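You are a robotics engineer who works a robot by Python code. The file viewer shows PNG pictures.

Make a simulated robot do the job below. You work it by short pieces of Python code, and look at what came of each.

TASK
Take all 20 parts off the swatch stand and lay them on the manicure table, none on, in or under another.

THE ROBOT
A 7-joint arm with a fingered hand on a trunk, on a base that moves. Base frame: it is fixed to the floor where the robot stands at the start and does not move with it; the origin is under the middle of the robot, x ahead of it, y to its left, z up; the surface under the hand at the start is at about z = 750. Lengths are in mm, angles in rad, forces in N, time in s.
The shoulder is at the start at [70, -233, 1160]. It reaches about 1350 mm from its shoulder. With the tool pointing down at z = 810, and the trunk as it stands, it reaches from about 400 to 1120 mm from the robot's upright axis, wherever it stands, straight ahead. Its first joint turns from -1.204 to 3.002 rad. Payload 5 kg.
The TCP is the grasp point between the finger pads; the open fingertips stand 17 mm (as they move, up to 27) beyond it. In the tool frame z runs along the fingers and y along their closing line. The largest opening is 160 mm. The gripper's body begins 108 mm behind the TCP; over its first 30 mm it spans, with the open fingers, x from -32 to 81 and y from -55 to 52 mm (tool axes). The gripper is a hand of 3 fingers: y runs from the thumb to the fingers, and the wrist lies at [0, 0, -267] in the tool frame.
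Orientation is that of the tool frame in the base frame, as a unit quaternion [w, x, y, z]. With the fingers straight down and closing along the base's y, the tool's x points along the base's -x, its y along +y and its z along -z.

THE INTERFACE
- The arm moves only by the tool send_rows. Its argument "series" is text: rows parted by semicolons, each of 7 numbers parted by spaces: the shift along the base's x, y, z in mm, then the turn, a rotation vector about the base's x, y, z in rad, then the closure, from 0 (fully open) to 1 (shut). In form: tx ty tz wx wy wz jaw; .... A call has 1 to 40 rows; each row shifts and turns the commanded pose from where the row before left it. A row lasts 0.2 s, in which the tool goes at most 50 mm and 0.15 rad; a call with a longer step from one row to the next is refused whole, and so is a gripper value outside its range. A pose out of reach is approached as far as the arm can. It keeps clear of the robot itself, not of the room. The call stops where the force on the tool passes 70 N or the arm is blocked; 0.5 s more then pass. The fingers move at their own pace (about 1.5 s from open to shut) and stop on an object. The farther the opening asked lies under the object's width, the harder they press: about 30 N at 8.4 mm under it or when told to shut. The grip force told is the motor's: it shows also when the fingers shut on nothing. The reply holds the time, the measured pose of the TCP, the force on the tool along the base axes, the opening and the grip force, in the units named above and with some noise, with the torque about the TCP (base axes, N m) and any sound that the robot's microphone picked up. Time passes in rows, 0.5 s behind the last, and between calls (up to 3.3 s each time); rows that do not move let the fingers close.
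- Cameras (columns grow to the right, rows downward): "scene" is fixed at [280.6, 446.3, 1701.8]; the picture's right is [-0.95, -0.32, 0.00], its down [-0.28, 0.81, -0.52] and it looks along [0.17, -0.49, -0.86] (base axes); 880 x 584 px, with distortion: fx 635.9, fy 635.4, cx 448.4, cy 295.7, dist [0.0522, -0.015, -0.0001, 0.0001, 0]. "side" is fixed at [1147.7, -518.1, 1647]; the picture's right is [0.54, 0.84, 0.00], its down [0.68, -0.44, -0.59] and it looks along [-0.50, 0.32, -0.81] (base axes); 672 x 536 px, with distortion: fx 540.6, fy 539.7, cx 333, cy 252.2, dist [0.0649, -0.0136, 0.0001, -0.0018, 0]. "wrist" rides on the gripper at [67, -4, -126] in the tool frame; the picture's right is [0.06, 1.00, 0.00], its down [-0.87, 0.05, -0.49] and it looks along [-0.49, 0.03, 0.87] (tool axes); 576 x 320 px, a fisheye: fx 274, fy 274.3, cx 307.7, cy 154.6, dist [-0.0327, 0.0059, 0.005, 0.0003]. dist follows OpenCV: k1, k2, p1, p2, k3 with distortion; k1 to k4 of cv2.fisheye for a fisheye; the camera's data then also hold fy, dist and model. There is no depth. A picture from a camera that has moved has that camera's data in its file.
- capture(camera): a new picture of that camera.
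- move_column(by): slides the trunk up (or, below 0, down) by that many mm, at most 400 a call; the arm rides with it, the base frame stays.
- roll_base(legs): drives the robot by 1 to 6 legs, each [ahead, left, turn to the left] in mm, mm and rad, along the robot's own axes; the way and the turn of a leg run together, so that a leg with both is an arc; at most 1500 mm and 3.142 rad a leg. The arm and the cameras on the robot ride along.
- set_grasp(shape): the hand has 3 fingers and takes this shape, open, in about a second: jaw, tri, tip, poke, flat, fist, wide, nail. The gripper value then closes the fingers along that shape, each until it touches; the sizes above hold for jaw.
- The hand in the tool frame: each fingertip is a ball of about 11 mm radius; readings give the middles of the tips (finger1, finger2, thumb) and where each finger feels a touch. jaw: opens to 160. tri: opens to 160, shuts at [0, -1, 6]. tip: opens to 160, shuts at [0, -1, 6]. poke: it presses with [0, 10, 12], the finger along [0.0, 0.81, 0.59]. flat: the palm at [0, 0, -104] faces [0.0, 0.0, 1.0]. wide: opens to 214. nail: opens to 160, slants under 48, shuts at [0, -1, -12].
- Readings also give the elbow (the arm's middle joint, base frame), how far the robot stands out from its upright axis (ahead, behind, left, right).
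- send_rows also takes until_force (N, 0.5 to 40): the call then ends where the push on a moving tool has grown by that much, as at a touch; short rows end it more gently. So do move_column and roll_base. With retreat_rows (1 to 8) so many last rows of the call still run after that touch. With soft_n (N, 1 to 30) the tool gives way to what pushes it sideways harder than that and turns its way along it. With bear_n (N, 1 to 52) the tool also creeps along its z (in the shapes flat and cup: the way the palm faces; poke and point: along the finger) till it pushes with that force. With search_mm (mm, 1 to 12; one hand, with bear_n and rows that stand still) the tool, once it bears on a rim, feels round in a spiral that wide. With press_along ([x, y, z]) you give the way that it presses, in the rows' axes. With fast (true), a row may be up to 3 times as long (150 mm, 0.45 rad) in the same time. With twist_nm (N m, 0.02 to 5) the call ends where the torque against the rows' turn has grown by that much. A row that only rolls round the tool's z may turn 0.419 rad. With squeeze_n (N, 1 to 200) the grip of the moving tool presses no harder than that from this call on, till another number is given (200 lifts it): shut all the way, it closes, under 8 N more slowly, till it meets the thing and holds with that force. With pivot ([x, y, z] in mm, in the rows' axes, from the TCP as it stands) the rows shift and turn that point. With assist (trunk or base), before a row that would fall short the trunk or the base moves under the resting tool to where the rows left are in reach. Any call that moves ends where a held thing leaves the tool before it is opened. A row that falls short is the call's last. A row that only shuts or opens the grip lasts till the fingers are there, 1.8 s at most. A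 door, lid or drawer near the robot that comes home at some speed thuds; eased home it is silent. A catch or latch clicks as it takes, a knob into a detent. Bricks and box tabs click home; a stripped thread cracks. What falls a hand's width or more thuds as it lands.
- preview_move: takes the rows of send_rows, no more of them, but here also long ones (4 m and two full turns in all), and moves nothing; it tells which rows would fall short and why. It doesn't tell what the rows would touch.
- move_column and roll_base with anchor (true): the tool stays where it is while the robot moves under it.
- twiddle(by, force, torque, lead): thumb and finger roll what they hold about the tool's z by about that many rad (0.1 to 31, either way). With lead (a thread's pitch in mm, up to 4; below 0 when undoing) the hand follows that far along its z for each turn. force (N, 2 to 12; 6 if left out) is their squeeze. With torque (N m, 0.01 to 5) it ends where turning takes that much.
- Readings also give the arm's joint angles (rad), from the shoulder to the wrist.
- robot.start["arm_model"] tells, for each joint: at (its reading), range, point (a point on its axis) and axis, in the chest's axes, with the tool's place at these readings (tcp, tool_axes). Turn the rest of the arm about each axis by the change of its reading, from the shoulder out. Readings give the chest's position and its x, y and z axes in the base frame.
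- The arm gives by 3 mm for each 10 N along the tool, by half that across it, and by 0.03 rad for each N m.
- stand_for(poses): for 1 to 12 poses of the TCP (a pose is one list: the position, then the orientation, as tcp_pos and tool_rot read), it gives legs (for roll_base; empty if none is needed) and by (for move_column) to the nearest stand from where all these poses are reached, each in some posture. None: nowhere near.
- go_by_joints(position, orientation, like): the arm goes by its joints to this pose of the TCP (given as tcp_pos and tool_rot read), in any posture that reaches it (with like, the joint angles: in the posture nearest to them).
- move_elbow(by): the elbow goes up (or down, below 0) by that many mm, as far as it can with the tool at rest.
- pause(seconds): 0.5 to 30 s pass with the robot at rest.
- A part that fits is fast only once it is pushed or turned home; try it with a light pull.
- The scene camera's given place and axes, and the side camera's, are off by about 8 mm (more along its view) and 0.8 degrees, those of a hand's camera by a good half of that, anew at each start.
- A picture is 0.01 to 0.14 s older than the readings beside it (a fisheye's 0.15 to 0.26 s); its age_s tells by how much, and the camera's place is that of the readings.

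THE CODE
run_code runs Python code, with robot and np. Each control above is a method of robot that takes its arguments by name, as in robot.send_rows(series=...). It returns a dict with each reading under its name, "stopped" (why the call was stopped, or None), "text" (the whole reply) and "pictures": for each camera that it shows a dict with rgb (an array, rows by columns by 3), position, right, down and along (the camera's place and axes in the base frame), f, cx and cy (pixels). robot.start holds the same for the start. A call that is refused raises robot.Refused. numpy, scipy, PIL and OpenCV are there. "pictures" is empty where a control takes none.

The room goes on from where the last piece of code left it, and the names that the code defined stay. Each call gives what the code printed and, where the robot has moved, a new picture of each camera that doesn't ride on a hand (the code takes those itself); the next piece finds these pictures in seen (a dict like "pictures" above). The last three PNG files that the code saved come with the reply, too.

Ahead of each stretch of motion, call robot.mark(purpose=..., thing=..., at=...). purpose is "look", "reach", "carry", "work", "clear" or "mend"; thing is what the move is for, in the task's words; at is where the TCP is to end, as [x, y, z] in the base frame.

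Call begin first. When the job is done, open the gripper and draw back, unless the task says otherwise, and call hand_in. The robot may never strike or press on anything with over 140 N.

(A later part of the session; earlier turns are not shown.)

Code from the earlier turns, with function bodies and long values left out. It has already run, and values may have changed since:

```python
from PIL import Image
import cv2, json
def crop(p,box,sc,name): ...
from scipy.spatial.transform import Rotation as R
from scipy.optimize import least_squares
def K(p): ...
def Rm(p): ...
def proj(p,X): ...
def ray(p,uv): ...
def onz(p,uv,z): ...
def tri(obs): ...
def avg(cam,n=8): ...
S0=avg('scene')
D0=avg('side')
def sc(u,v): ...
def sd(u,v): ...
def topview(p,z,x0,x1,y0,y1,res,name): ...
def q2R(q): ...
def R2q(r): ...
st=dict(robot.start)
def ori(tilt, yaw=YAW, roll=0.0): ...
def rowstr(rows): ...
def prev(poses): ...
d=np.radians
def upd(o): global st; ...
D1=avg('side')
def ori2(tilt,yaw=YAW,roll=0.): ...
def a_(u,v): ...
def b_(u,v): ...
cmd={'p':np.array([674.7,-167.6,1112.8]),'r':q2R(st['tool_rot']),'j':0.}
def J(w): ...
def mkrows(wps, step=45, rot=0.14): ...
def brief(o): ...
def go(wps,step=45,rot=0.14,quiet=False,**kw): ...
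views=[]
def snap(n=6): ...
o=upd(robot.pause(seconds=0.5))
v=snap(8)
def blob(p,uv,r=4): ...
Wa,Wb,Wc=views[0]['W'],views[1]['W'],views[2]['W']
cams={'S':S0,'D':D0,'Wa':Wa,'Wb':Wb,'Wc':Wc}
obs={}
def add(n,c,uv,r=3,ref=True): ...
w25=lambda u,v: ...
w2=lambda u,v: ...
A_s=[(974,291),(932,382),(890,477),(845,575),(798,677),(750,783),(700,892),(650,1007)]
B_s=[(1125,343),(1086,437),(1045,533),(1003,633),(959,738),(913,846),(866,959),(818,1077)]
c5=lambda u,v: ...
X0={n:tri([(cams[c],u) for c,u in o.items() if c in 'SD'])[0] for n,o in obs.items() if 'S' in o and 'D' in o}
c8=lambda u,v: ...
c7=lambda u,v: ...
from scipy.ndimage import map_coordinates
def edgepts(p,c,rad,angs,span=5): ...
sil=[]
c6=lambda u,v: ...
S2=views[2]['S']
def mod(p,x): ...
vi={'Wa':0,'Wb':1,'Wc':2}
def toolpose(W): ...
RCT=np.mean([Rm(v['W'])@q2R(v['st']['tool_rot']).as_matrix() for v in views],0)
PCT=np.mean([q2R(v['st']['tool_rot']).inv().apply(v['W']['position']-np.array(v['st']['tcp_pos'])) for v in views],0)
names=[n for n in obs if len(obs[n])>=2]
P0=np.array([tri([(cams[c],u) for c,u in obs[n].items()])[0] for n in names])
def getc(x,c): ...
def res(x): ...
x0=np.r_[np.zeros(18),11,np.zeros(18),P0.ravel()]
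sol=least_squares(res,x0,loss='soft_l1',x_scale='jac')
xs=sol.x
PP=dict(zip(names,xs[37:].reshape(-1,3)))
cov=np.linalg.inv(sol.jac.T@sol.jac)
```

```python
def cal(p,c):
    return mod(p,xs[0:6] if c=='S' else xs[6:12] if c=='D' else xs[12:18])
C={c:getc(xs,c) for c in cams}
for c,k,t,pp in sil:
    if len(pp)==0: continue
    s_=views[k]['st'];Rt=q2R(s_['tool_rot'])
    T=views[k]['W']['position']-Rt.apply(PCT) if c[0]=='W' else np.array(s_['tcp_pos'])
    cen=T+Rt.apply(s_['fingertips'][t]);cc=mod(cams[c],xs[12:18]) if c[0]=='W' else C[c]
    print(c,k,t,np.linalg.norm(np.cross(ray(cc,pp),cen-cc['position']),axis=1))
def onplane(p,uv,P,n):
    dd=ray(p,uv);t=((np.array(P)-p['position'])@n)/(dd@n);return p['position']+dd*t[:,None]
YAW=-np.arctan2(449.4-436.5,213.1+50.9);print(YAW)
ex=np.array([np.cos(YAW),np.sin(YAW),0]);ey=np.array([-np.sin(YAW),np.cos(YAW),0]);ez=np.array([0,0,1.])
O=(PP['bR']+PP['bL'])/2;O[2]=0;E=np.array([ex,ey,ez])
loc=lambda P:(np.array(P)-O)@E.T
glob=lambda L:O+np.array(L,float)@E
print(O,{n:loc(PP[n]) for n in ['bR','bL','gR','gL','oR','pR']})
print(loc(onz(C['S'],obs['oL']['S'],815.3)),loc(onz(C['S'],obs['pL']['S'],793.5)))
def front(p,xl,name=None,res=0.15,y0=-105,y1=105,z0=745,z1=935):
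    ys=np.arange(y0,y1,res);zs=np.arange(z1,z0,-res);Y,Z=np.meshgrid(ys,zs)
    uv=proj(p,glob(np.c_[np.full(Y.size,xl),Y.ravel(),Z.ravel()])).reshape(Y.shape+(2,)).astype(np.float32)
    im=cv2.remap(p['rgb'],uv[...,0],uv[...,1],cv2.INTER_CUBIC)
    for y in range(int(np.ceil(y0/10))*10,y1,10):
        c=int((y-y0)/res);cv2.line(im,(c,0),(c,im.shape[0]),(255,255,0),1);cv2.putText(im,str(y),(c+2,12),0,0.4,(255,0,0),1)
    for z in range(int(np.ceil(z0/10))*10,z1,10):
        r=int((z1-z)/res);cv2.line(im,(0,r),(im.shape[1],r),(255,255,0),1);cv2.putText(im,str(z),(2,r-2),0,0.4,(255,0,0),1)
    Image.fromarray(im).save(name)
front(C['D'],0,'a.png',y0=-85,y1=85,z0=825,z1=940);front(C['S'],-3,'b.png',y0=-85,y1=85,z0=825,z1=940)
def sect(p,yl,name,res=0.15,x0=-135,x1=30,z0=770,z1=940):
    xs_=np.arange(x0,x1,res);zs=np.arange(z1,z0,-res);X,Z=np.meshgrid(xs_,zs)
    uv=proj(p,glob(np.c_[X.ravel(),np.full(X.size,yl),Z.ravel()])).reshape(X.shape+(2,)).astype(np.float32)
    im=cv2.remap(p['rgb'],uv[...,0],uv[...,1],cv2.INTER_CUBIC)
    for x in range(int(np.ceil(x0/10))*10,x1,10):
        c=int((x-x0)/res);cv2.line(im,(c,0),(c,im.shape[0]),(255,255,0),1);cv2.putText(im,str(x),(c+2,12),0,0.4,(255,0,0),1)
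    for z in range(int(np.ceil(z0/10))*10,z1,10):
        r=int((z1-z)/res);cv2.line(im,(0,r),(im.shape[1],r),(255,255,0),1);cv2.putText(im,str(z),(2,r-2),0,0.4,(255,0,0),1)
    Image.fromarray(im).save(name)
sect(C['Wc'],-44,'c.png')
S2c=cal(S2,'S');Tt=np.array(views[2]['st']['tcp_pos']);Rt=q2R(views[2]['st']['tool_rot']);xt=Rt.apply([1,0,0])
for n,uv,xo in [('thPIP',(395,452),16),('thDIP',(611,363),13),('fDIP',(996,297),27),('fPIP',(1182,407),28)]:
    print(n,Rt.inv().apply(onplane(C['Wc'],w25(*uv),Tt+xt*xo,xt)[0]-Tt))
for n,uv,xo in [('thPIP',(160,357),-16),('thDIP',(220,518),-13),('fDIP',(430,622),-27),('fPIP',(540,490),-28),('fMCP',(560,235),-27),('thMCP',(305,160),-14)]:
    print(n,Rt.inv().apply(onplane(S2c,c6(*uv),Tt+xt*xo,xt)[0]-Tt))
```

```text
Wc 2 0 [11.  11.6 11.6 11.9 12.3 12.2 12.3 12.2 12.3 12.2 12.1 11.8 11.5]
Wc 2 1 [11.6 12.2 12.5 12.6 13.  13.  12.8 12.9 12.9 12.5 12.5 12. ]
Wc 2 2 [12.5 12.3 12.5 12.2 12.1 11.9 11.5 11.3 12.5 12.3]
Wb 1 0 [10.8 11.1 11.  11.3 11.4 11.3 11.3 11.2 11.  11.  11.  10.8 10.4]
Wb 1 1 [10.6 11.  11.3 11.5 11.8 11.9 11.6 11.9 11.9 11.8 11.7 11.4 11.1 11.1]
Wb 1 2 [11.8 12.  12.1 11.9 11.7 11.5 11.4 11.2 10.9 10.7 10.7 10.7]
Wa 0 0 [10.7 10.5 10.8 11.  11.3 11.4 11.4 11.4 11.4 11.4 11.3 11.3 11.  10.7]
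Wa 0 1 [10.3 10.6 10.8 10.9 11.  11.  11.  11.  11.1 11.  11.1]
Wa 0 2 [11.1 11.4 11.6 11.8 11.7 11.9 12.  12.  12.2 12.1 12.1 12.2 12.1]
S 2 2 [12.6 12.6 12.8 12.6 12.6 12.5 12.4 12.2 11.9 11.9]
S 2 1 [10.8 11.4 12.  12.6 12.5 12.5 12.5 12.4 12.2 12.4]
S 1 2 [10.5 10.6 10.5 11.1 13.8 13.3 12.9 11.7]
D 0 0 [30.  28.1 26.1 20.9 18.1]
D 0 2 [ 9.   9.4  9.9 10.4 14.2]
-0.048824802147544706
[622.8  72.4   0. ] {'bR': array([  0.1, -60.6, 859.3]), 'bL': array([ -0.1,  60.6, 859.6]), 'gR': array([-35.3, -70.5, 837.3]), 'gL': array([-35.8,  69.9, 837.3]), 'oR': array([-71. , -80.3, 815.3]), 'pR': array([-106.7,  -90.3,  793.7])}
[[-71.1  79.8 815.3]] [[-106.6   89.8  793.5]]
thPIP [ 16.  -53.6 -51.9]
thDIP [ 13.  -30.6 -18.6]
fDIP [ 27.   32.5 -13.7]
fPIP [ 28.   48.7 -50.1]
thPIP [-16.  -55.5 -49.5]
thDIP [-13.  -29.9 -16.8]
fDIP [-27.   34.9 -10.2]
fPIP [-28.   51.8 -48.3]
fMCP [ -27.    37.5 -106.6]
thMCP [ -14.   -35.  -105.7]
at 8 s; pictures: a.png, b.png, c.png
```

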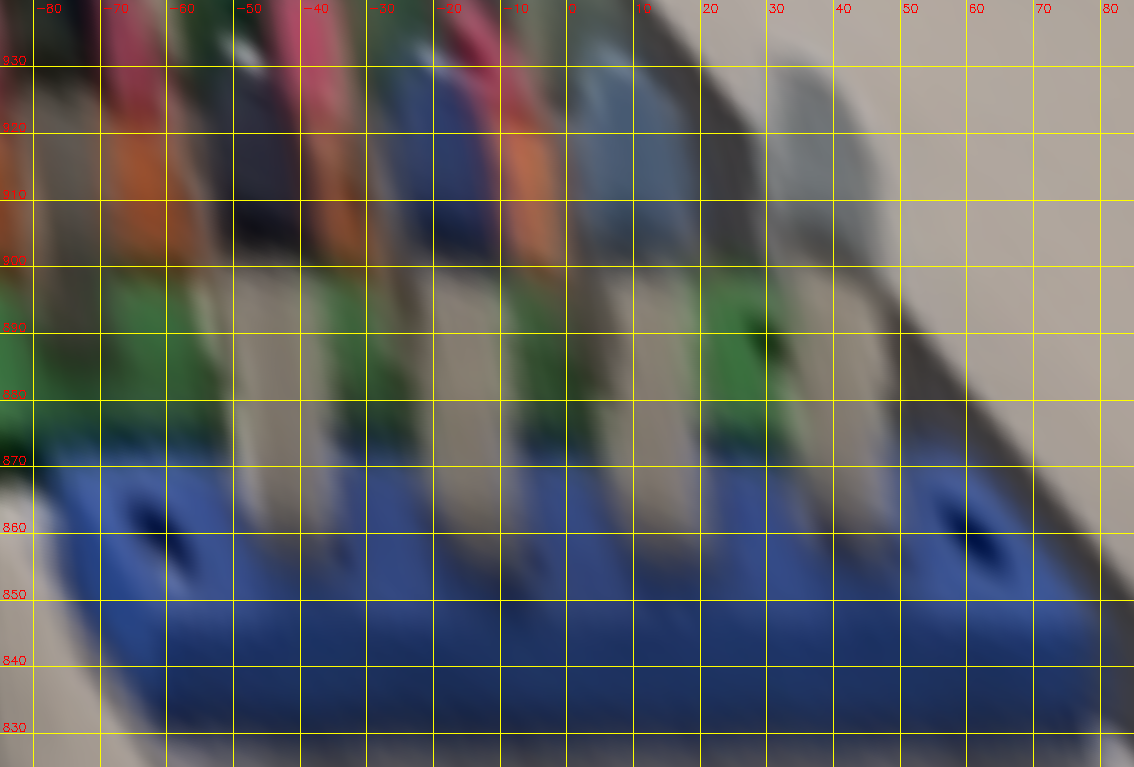

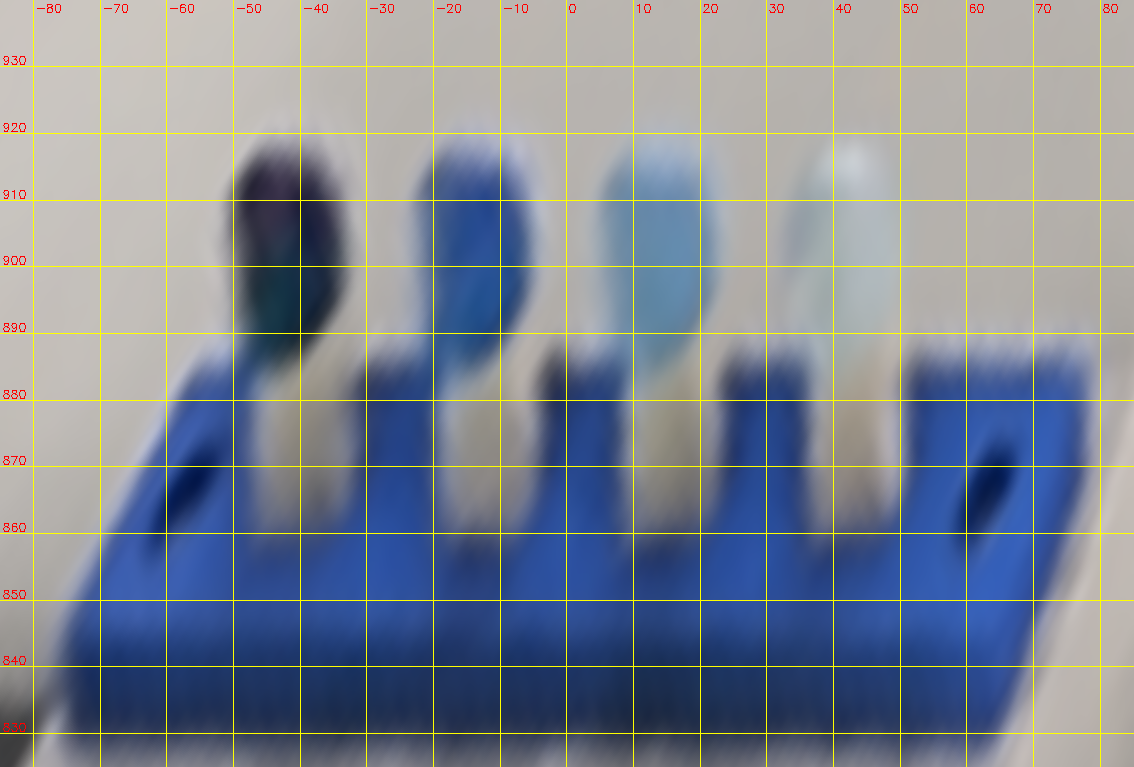

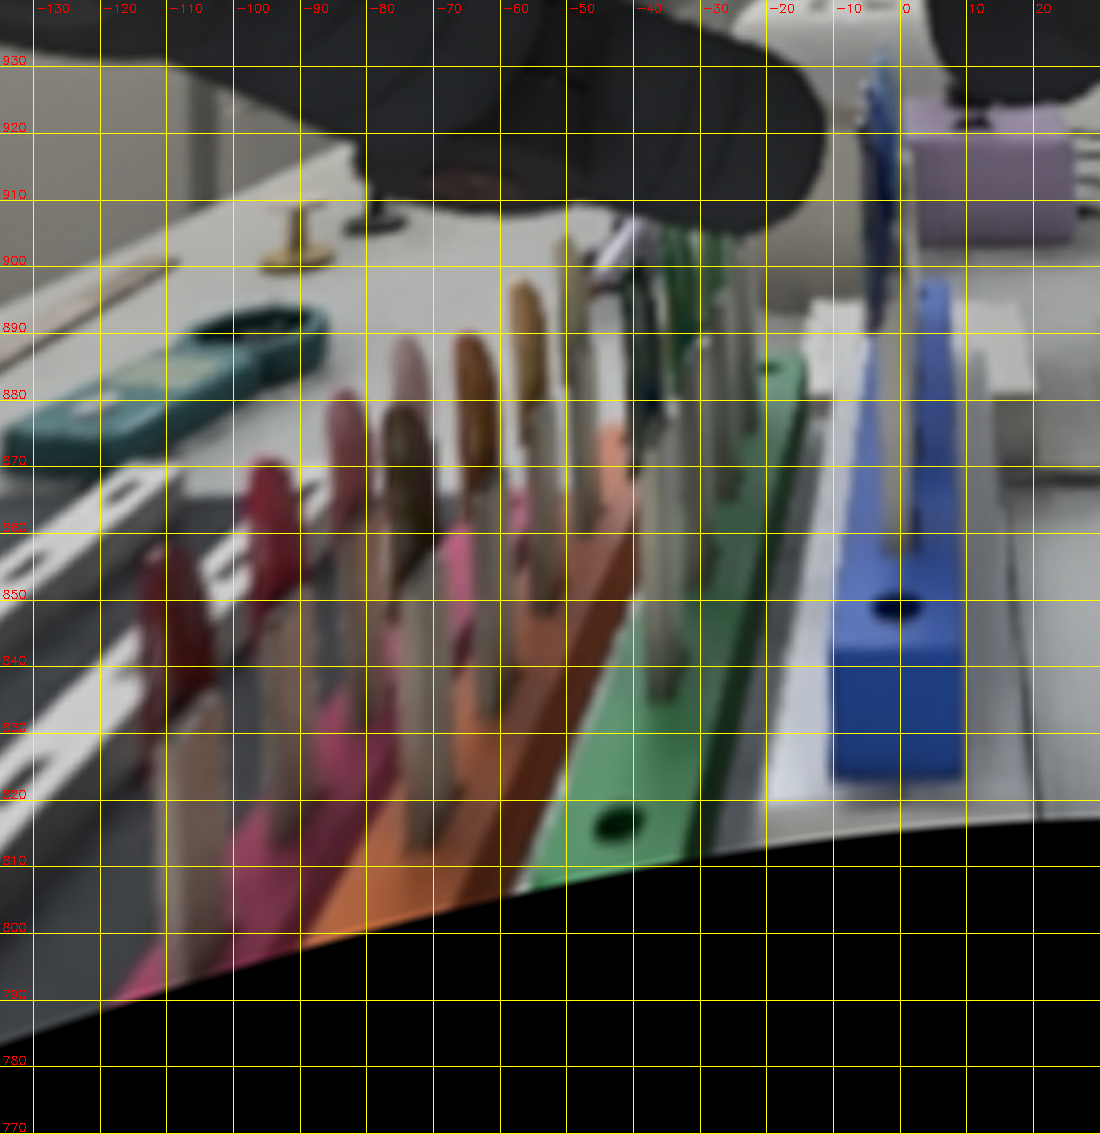

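```python
def ori(tilt,yaw=None,roll=0.):
    B=R.from_matrix(np.array([[0,-1,0],[-1,0,0],[0,0,-1.]]).T)
    return R.from_rotvec([0,0,YAW if yaw is None else yaw])*R.from_rotvec([0,roll,0])*R.from_rotvec([tilt,0,0])*B
RX=[0,-35.5,-71,-106.5];RZ=[859.4,837.4,815.4,793.5];CY=[-42,-14,14,42];RN=['blue','green','orange','pink']
left={(r,c) for r in range(4) for c in range(4)};barsleft={0,1,2,3}
def boxes(skip=None):
    B=[]
    for r in range(4):
        h=70+10*r
        if r in barsleft and skip!=('bar',r): B.append((f'bar{r}',[RX[r]-8.5,-h,RZ[r]-16],[RX[r]+8.5,h,RZ[r]]))
        B.append((f'step{r}',[RX[r]-17.5,-h-4,750],[RX[r]+17.5,h+4,RZ[r]-16]))
    for r,c in left:
        if (r,c)==skip: continue
        x,y,z=RX[r],CY[c],RZ[r]
        B+=[(f's{r}{c}',[x-2,y-6,z],[x+2,y+6,z+39]),(f's{r}{c}',[x-5.5,y-8,z+33],[x-1,y+8,z+60]),(f's{r}{c}',[x-5.5,y-5,z+60],[x-1,y+5,z+67])]
    B+=[('dust',[-290,-450,750],[-30,-215,823]),('dust',[-290,-215,750],[-30,-172,805]),('sock',[-70,160,750],[320,260,840]),('table',[-500,-900,700],[500,900,753])]
    return B
def seg(a,b,r,n=6): return [(*(np.array(a)+(np.array(b)-np.array(a))*t),r) for t in np.linspace(0,1,n)]
def hand(w):
    e=(w-14)/2;S=[]
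    for x in (15,-15):
        T,D_,P_,M=(x,16.2+e,6),(x,33.7+.85*e,-12),(x,50+.45*e,-49),(x,37.5,-106)
        S+=seg(T,D_,11.3)+[(*D_,13)]+seg(D_,P_,12)+[(*P_,14)]+seg(P_,M,13)
    T,D_,P_,M=(0,-19.4-e,4),(0,-30-.85*e,-17.5),(0,-55-.45*e,-50.5),(0,-35,-106)
    S+=seg(T,D_,11.8)+[(*D_,14)]+seg(D_,P_,13)+[(*P_,17)]+seg(P_,M,15)
    for y in (-25,0,25): S+=seg((0,y,-138),(0,y,-170),33,2)
    for y in (-14,6): S+=seg((30,y,-135),(70,y,-119),12,4)+[(70,y,-135,12)]
    S+=seg((0,0,-190),(0,0,-290),45,4)
    return np.array(S)
def clear(P,Q,w,skip=None,extra=None):
    S=hand(w) if np.isscalar(w) else w
    if extra is not None: S=np.r_[S,extra]
    L=loc(Q.apply(S[:,:3])+P);best={}
    for n,lo,hi in boxes(skip):
        dd=(np.linalg.norm(np.maximum(np.maximum(np.array(lo)-L,L-np.array(hi)),0),axis=1)-S[:,3]).min()
        best[n]=min(best.get(n,1e9),dd)
    return sorted([(round(float(v),1),k) for k,v in best.items()])
def tcp(L,Q): return glob(L)-Q.apply([0,0,5.])
full=set(left)
for al in (55,60,65,70):
  for h in (18,22,28):
    out=[]
    for r,c in [(0,0),(3,0),(1,2)]:
        left={(a,b) for a,b in full if (b,a)>=(c,r)}
        Q=ori(d(al));out.append(clear(tcp([RX[r]-3.3,CY[c],RZ[r]+66.6-h],Q),Q,17,(r,c))[:2])
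    print(al,h,out)
left=set(full)
# table height from the mat's corners and table details
for nm,a,b in [('mat2',sc(10,857),sd(1110,565)),('standback',sc(155,603),sd(877,635))]: print(nm,*tri([(C['S'],a),(C['D'],b)]))
topview(C['S'],753,600,960,-450,300,0.6,'a.png');topview(C['D'],753,600,960,-450,300,0.6,'b.png');topview(C['Wa'],753,600,960,-450,300,0.6,'c.png')
```

```text
55 18 [[(-0.8, 's10'), (7.5, 's01')], [(7.5, 's31'), (13.1, 's21')], [(-0.8, 's22'), (7.5, 's13')]]
55 22 [[(-1.3, 's10'), (7.5, 's01')], [(7.5, 's31'), (13.3, 'bar2')], [(-1.3, 's22'), (7.5, 's13')]]
55 28 [[(-1.3, 's10'), (7.5, 's01')], [(7.5, 's31'), (7.9, 'bar2')], [(-1.3, 's22'), (7.5, 's13')]]
60 18 [[(-1.5, 's10'), (8.1, 's01')], [(8.1, 's31'), (13.2, 's21')], [(-1.5, 's22'), (8.1, 's13')]]
60 22 [[(-1.8, 's10'), (8.1, 's01')], [(8.1, 's31'), (13.2, 'bar2')], [(-1.8, 's22'), (8.1, 's13')]]
60 28 [[(-1.8, 's10'), (8.1, 's01')], [(7.8, 'bar2'), (8.1, 's31')], [(-1.8, 's22'), (7.7, 'bar0')]]
65 18 [[(-2.4, 's10'), (8.9, 's01')], [(8.9, 's31'), (10.2, 'dust')], [(-2.4, 's22'), (8.9, 's13')]]
65 22 [[(-2.4, 's10'), (8.8, 's01')], [(7.8, 'dust'), (8.8, 's31')], [(-2.4, 's22'), (8.8, 's13')]]
65 28 [[(-2.4, 's10'), (8.8, 's01')], [(4.1, 'dust'), (7.2, 'bar1')], [(-2.4, 's22'), (7.6, 'bar0')]]
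70 18 [[(-3.1, 's10'), (9.7, 's01')], [(1.7, 'dust'), (9.7, 's31')], [(-3.1, 's22'), (9.7, 's13')]]
70 22 [[(-3.1, 's10'), (9.5, 's01')], [(-2.3, 'dust'), (9.3, 'bar1')], [(-3.1, 's22'), (9.5, 's13')]]
70 28 [[(-3.1, 's10'), (9.5, 's01')], [(-8.3, 'dust'), (5.1, 'bar1')], [(-3.1, 's22'), (7.6, 'bar0')]]
mat2 [658.  228.5 758.5] [array([-0.7,  0.2]), array([-0.6, -0. ])]
standback [648.6 140.5 770. ] [array([ 0., -0.]), array([-0.,  0.])]
at 8 s; pictures: a.png, b.png, c.png
```

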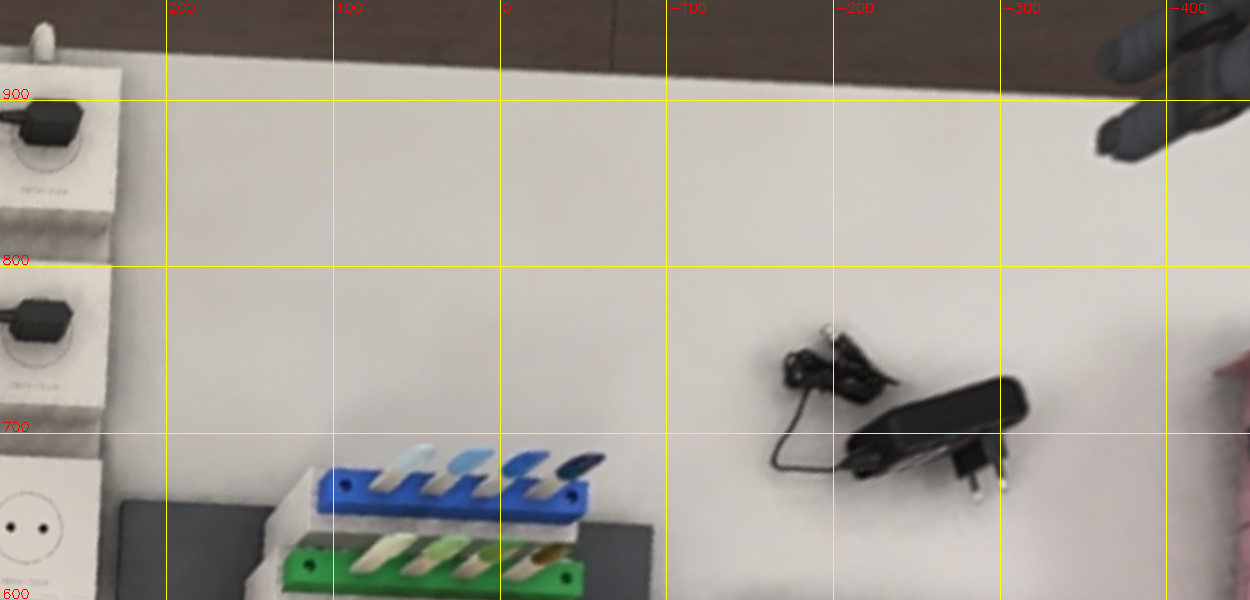

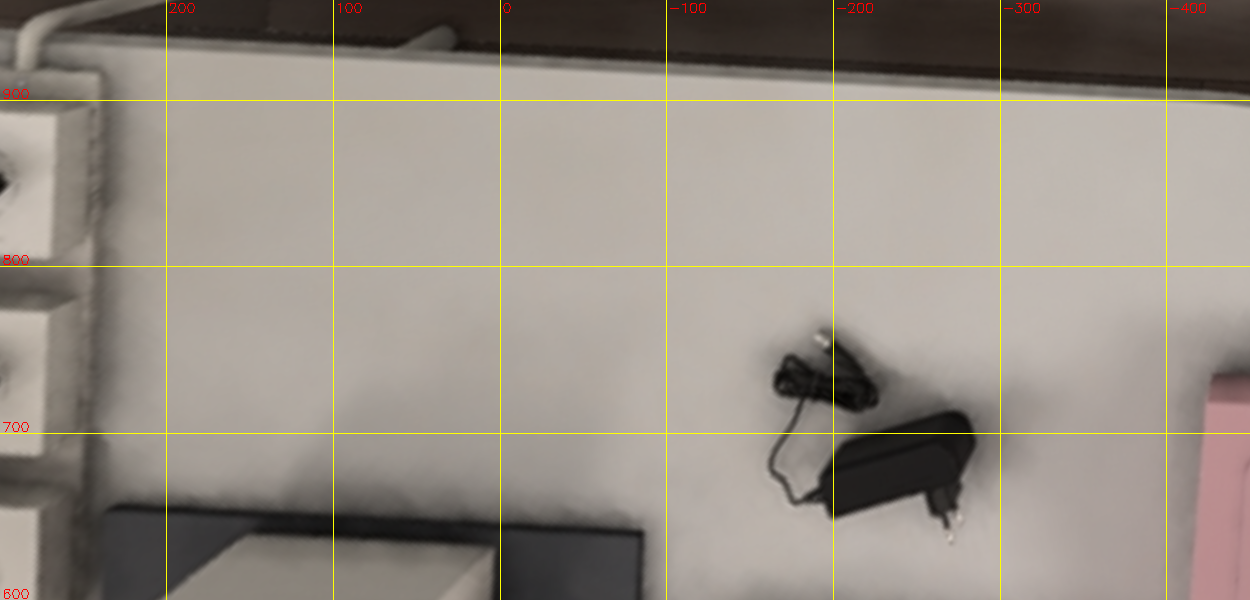

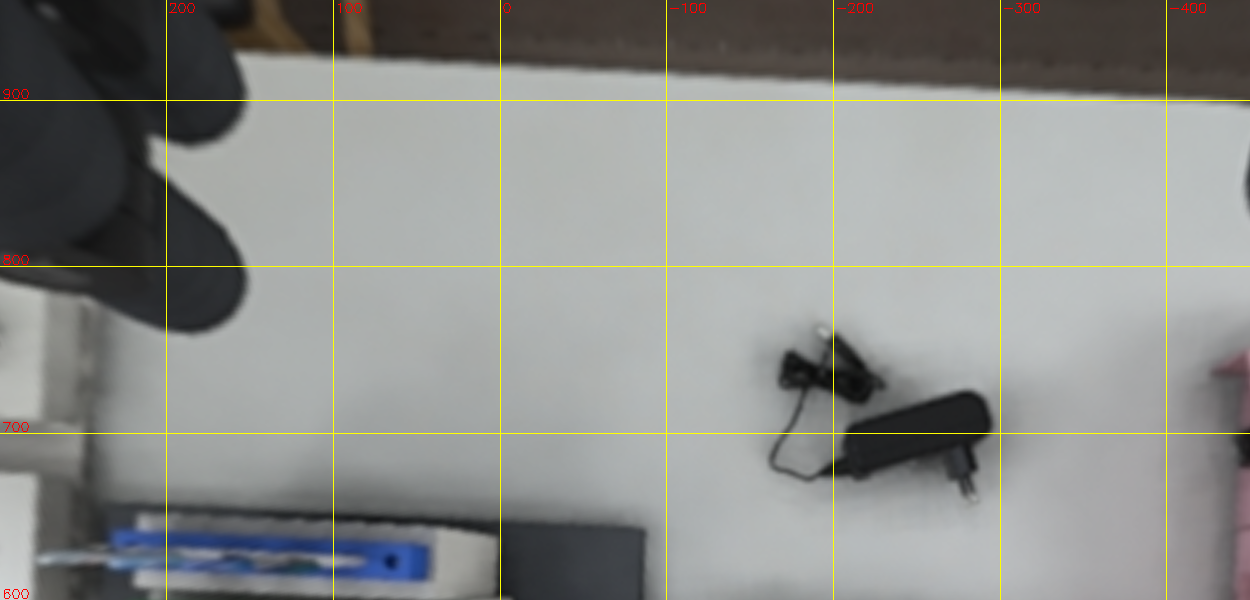

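```python
def own(P,Q,w,r,c):
    S=hand(w);L=loc(Q.apply(S[:,:3])+P);x,y,z=RX[r],CY[c],RZ[r];out=[]
    n=len(S)
    for sel in (S[:,1]>0,S[:,1]<0):
        m=1e9
        for lo,hi in [([x-2,y-6,z],[x+2,y+6,z+39]),([x-5.5,y-4,z+33],[x-1,y+4,z+67]),([x-3.5,y-8,z+33],[x-1,y+8,z+60])]:
            m=min(m,(np.linalg.norm(np.maximum(np.maximum(np.array(lo)-L,L-np.array(hi)),0),axis=1)-S[:,3])[sel].min())
        out.append(round(float(m),1))
    return out
r,c=1,1
left={(a,b) for a,b in full if (b,a)>=(c,r)}
for al in (55,63):
 for yw in (0,8,15,22):
  for ro in (0,8):
    Q=ori(d(al),YAW+d(yw),d(ro));out=[]
    for w in (11,14):
      for h in (16,19):
        P=tcp([RX[r]-3.3,CY[c],RZ[r]+66.6-h],Q);out.append((clear(P,Q,w,(r,c))[0],own(P,Q,w,r,c)))
    print(al,yw,ro,out)
left=set(full)
```

```text
55 0 0 [((1.8, 's21'), [1.8, 3.8]), ((0.7, 's21'), [1.8, 3.8]), ((0.8, 's21'), [3.2, 5.3]), ((-0.1, 's21'), [3.2, 5.0])]
55 0 8 [((2.3, 's21'), [0.7, 3.7]), ((1.2, 's21'), [0.7, 2.4]), ((1.2, 's21'), [2.1, 5.1]), ((0.1, 's21'), [2.1, 3.6])]
55 8 0 [((5.2, 's21'), [1.4, 3.7]), ((4.7, 's21'), [1.4, 3.7]), ((4.2, 's21'), [2.8, 5.2]), ((3.7, 's21'), [2.8, 5.0])]
55 8 8 [((5.5, 's21'), [1.1, 3.6]), ((4.5, 's21'), [1.1, 2.3]), ((4.4, 's21'), [2.5, 5.0]), ((3.6, 's21'), [2.5, 3.5])]
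55 15 0 [((8.2, 's21'), [1.1, 3.4]), ((7.8, 's21'), [1.1, 3.4]), ((7.3, 's21'), [2.5, 4.9]), ((6.9, 's21'), [2.5, 4.6])]
55 15 8 [((7.8, 's21'), [1.5, 3.3]), ((7.4, 's21'), [1.5, 2.0]), ((6.8, 's21'), [2.9, 4.7]), ((6.3, 's21'), [2.9, 3.2])]
55 22 0 [((8.5, 's12'), [0.2, 2.8]), ((8.5, 's12'), [0.2, 2.8]), ((8.1, 's02'), [1.7, 4.2]), ((8.5, 's02'), [1.7, 4.1])]
55 22 8 [((8.4, 's12'), [1.9, 2.7]), ((8.4, 's12'), [1.9, 1.5]), ((8.2, 's02'), [3.4, 4.1]), ((8.8, 's02'), [3.4, 2.6])]
63 0 0 [((0.2, 's21'), [1.3, 3.8]), ((-0.4, 's21'), [1.3, 3.7]), ((-0.7, 's21'), [2.8, 5.3]), ((-1.3, 's21'), [2.8, 5.0])]
63 0 8 [((0.9, 's21'), [-0.1, 3.7]), ((-0.2, 's21'), [-0.1, 2.3]), ((-0.1, 's21'), [1.3, 5.0]), ((-1.2, 's21'), [1.3, 3.5])]
63 8 0 [((4.0, 's21'), [0.9, 3.7]), ((3.7, 's21'), [0.9, 3.7]), ((2.9, 's21'), [2.4, 5.2]), ((2.8, 's21'), [2.4, 4.9])]
63 8 8 [((3.8, 's21'), [0.4, 3.6]), ((3.1, 's21'), [0.4, 2.3]), ((2.9, 's21'), [1.8, 5.0]), ((2.1, 's21'), [1.8, 3.5])]
63 15 0 [((6.9, 's21'), [0.5, 3.4]), ((6.8, 's21'), [0.5, 3.4]), ((6.0, 's21'), [2.0, 4.9]), ((5.8, 's21'), [2.0, 4.6])]
63 15 8 [((6.5, 's21'), [0.8, 3.3]), ((6.1, 's21'), [0.8, 2.0]), ((5.4, 's21'), [2.3, 4.7]), ((5.0, 's21'), [2.3, 3.2])]
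63 22 0 [((8.5, 's12'), [0.3, 2.8]), ((8.5, 's12'), [0.3, 2.8]), ((8.3, 's02'), [1.7, 4.2]), ((8.7, 's21'), [1.7, 4.1])]
63 22 8 [((8.5, 's12'), [1.2, 2.7]), ((8.5, 's12'), [1.2, 1.5]), ((7.9, 's21'), [2.6, 4.1]), ((7.6, 's21'), [2.6, 2.6])]
at 8 s; pictures: none, as the robot has not moved
```

```python
cmd['p']=cmd['p']+np.array([-1.1,1.6,1.6])
G=ori(d(62),YAW+d(10))
def gp(r,c,off=(0,0,0),Q=None): return tcp(np.array([RX[r]-2.7,CY[c],RZ[r]+48.6])+off,G if Q is None else Q)
def pathcheck(wps,skip=None,extra=None,step=45,w=None):
    rows,_=mkrows(wps,step);p=cmd['p'].copy();r=cmd['r'];out=[]
    for row in rows:
        for k in range(3):
            p=p+np.array(row[:3])/3;r=R.from_rotvec(np.array(row[3:6])/3)*r
            out.append(clear(p,r,w or max(160*(1-row[6]),2),skip,extra)[0])
    return len(rows),min(out)
wps=[(gp(0,0,(0,-26,20)),G,J(14),15),(gp(0,0,(0,-8,6)),G,J(14),12),(gp(0,0),G,J(14),6)]
print(pathcheck(wps,(0,0)))
robot.mark(purpose='reach',thing='swatch stick (blue row, 1st)',at=gp(0,0).tolist())
o=go(wps)
v=snap(4)
crop(v['W'],(220,40,430,210),6,'a.png');crop(v['S'],(280,220,400,350),8,'b.png');crop(v['D'],(360,120,480,220),8,'c.png')
```

```text
(6, (4.3, 's10'))
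stopped:None | tcp_pos:[617.6, 28.0, 908.2] | contact_force:[0.1, 0.4, -0.3] | gripper_width:13.8 | grasp_force:0.0 | fingertips:[[15.2, 16.6, 5.1], [-15.3, 17.1, 5.8], [0.1, -18.5, 4.4]] | joint angles:[1.773, 0.885, -2.016, 2.138, -0.244, 0.396, -0.281]
    ["joints allow a turn about the tool's z of: [3.316, -2.793]"]
   err [-1.   1.8 -2.1] [0.005, 0.003, 0.001]
at 10 s; pictures: scene, side, a.png, b.png, c.png
```

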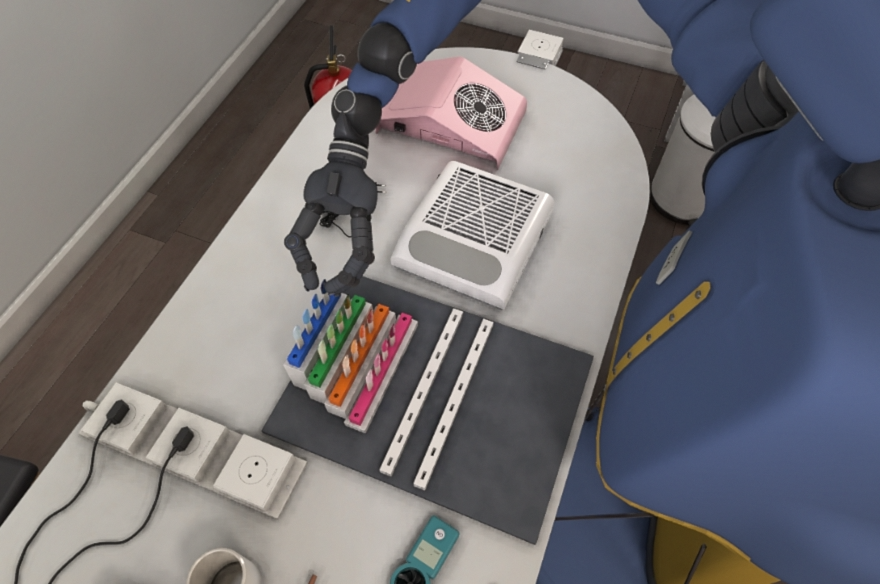

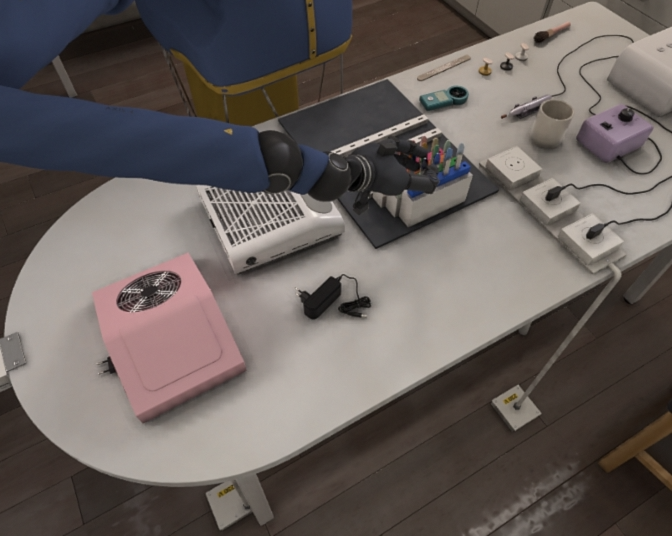

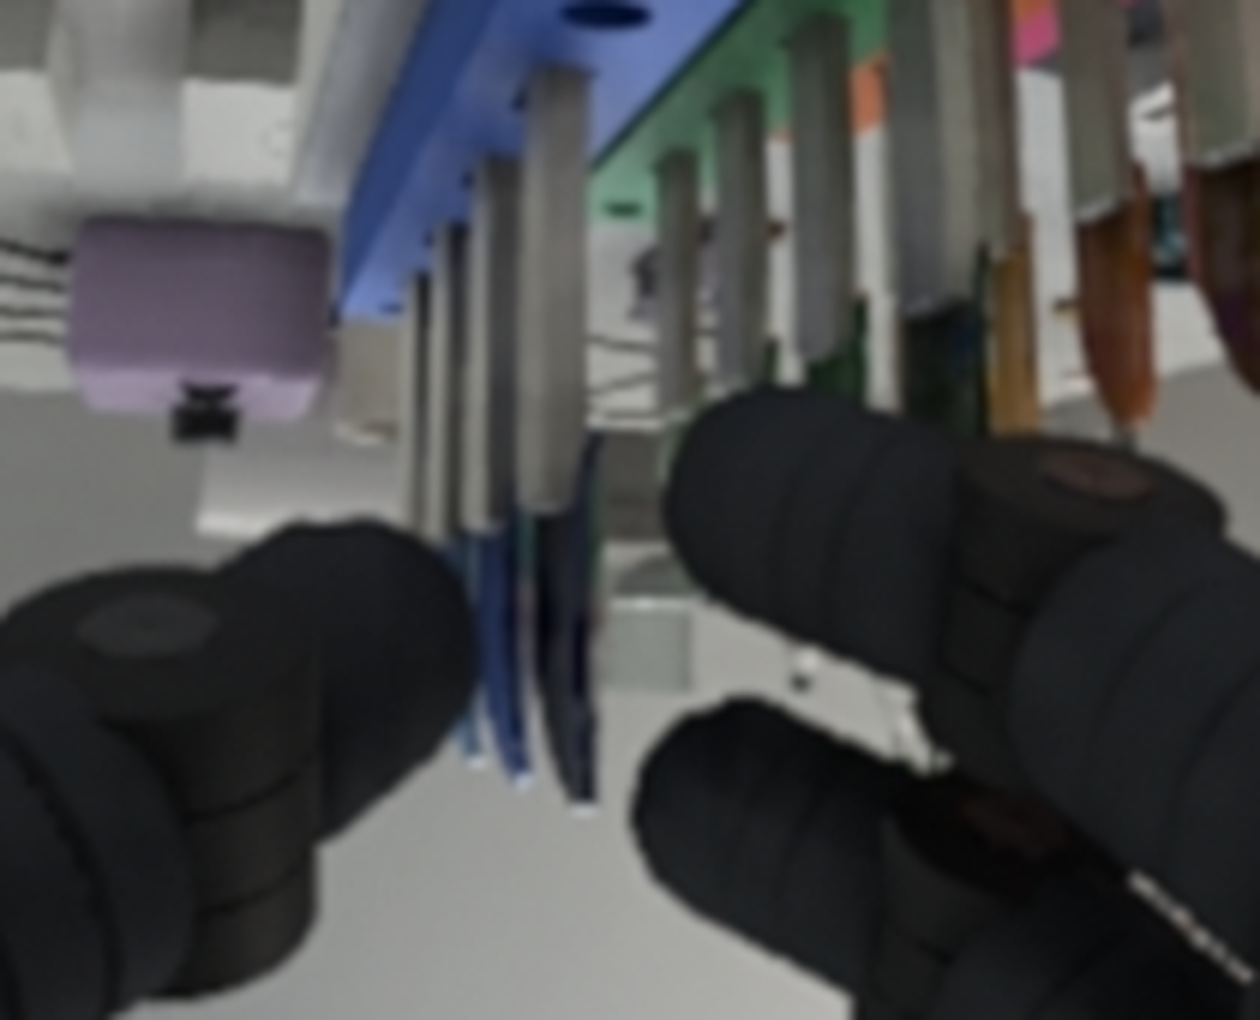

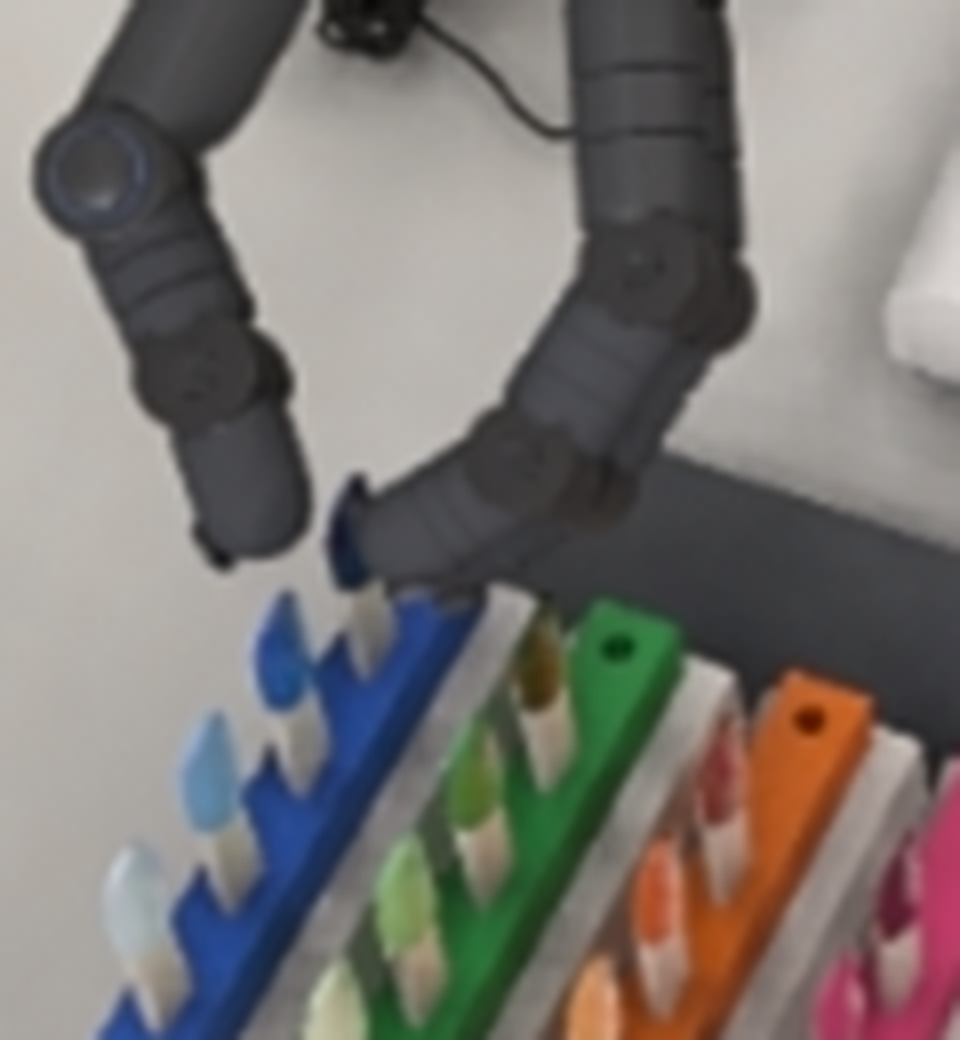

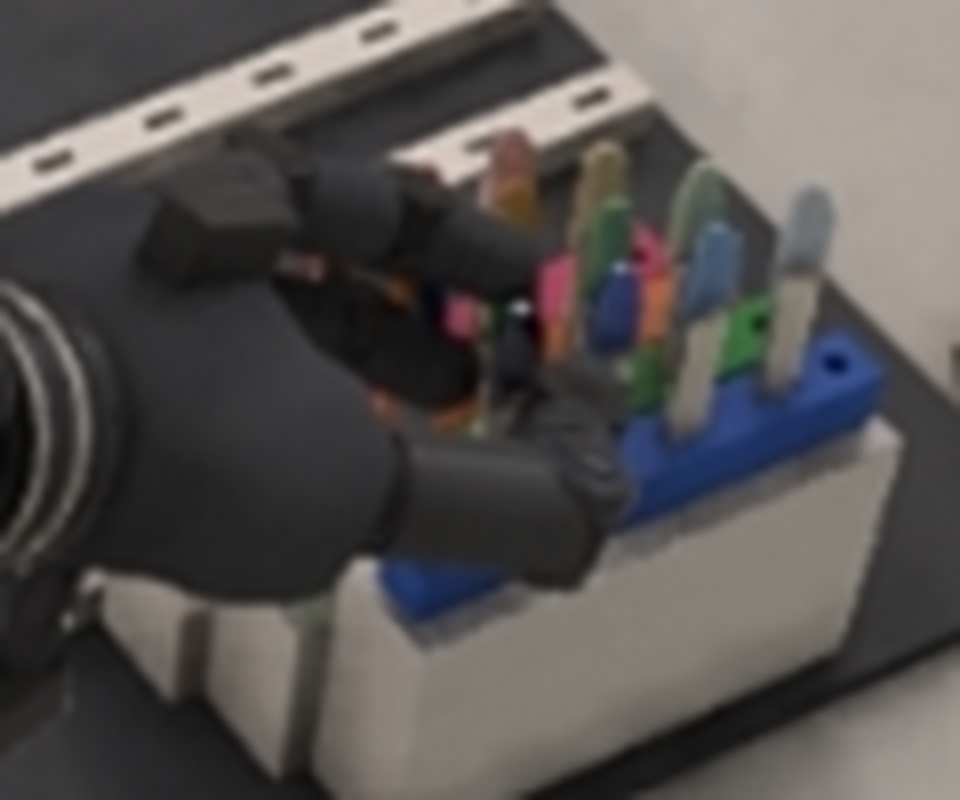

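```python
Wd=cal(v['W'],'W');c6b=lambda u,v_:np.array([220+u/6-0.5,40+v_/6-0.5])
for n,uv in dict(tip=(583,812),stemtop=(545,513),nailbase=(597,432),stembase=(555,65),hole=(606,14)).items():
    yl={'tip':-42,'stemtop':-48,'nailbase':-42,'stembase':-48,'hole':-60.6}[n]
    print(n,loc(onplane(Wd,c6b(*uv),glob([0,yl,0]),ey)))
Rt=q2R(st['tool_rot']);T=np.array(st['tcp_pos'])
for f in st['fingertips']: P=T+Rt.apply(f);print(loc(P),(proj(Wd,P)[0]+0.5-[220,40])*6)
print(loc(v['W']['position']-Rt.apply(PCT)),loc(T),loc(cmd['p']))
c8b=lambda u,v_:np.array([280+u/8-0.5,220+v_/8-0.5])
print(loc(tri([(Wd,c6b(583,812)),(C['S'],c8b(358,476))])[0]),loc(tri([(Wd,c6b(520,785)),(C['S'],c8b(288,592))])[0]),loc(tri([(Wd,c6b(476,768)),(C['S'],c8b(218,712))])[0]))
```

```text
tip [[ -6.2 -42.  921.2]]
stemtop [[ -0.3 -48.  896.7]]
nailbase [[ -5.7 -42.  888.9]]
stembase [[  0.8 -48.  858.6]]
hole [[ -0.4 -60.6 858.6]]
[-18.9 -50.  892.4] [774.4 476.1]
[-22.  -35.5 919.1] [735.3 786.3]
[ 14.5 -37.6 906. ] [342.4 620.6]
[ -4.3 -46.3 911.5] [ -3.  -44.6 908.2] [ -1.9 -46.3 910.3]
[ -5.7 -45.  920.8] [ -5.9 -17.7 921. ] [ -6.3   9.7 921.5]
at 10 s; pictures: none, as the robot has not moved
```

```python
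GH=37.0
def gp(r,c,off=(0,0,0),Q=None): return tcp(np.array([RX[r]-2.7,CY[c],RZ[r]+GH])+off,G if Q is None else Q)
def boxes(skip=None):
    B=[]
    for r in range(4):
        h=70+10*r
        if r in barsleft and skip!=('bar',r): B.append((f'bar{r}',[RX[r]-8.5,-h,RZ[r]-16],[RX[r]+8.5,h,RZ[r]]))
        B.append((f'step{r}',[RX[r]-17.5,-h-4,750],[RX[r]+17.5,h+4,RZ[r]-16]))
    for r,c in left:
        if (r,c)==skip: continue
        x,y,z=RX[r],CY[c],RZ[r]
        B+=[(f's{r}{c}',[x-2,y-6,z],[x+2,y+6,z+38]),(f's{r}{c}',[x-5,y-8,z+29],[x+1,y+8,z+55]),(f's{r}{c}',[x-5,y-5,z+55],[x-1,y+5,z+62])]
    B+=[('dust',[-290,-450,750],[-30,-215,823]),('dust',[-290,-215,750],[-30,-172,805]),('sock',[-70,160,750],[320,260,840]),('table',[-500,-900,700],[500,900,754])]
    return B
wps=[(gp(0,0),G,J(14),6)]
print(pathcheck(wps,(0,0)))
robot.mark(purpose='reach',thing='swatch stick (blue row, 1st)',at=gp(0,0).tolist())
o=go(wps)
o=go([(gp(0,0),G,1.0)],squeeze_n=12)
print(o['text'])
v=snap(3)
crop(v['W'],(220,40,430,210),6,'a.png');crop(v['S'],(280,220,400,350),8,'b.png')
```

```text
(2, (2.6, 's10'))
stopped:None | tcp_pos:[617.7, 27.2, 897.3] | contact_force:[-0.4, -0.5, -0.6] | gripper_width:13.8 | grasp_force:0.1 | fingertips:[[15.2, 16.6, 5.1], [-15.3, 17.1, 5.8], [0.1, -18.5, 4.4]] | joint angles:[1.765, 0.88, -2.033, 2.133, -0.23, 0.391, -0.297]
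    ["joints allow a turn about the tool's z of: [3.316, -2.793]"]
   err [-0.9  1.  -1.4] [0.005, 0.003, 0.001]
stopped:None | tcp_pos:[618.1, 27.1, 897.5] | contact_force:[0.4, 0.0, 0.3] | gripper_width:0.3 | grasp_force:11.8 | fingertips:[[14.7, 9.5, 6.0], [-15.1, 11.2, 5.5], [-0.7, -11.9, 5.0]] | joint angles:[1.765, 0.88, -2.033, 2.133, -0.232, 0.391, -0.297]
    ['mean force: [0.19, -0.2, -0.08]', 'touch: [[14.4, 0.9, 7.8], [-12.8, 3.2, 2.2], [-0.4, -2.9, 7.2]]', "joints allow a turn about the tool's z of: [3.316, -2.793]"]
   err [-0.5  0.9 -1.2] [0.007, 0.003, -0.0]
time: 12.0
tcp_pos: [618.1, 27.1, 897.5]
tool_rot: [-0.342, 0.641, -0.566, -0.389]
contact_force: [0.4, 0.0, 0.3]
mean force: [0.19, -0.2, -0.08]
ft_torque: [0.02, -0.01, 0.0]
gripper_width: 0.3
grasp_force: 11.8
shape: jaw
fingertips: [[14.7, 9.5, 6.0], [-15.1, 11.2, 5.5], [-0.7, -11.9, 5.0]]
touch: [[14.4, 0.9, 7.8], [-12.8, 3.2, 2.2], [-0.4, -2.9, 7.2]]
joint angles: [1.765, 0.88, -2.033, 2.133, -0.232, 0.391, -0.297]
elbow: [448.7, -645.5, 1215.8]
joints allow a turn about the tool's z of: [3.316, -2.793]
trunk travel left (down, up): [-550.0, 390.0]
robot x, y, heading: [2.4, -1.4, -0.001]
stands out: [701.0, 280.0, 280.0, 742.0]
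chest position: [5.3, -4.3, 1158.6]
chest axes: [[1.0, 0.0, -0.0041], [0.0, 1.0, 0.0043], [0.0041, -0.0043, 1.0]]
at 12 s; pictures: scene, side, a.png, b.png
```

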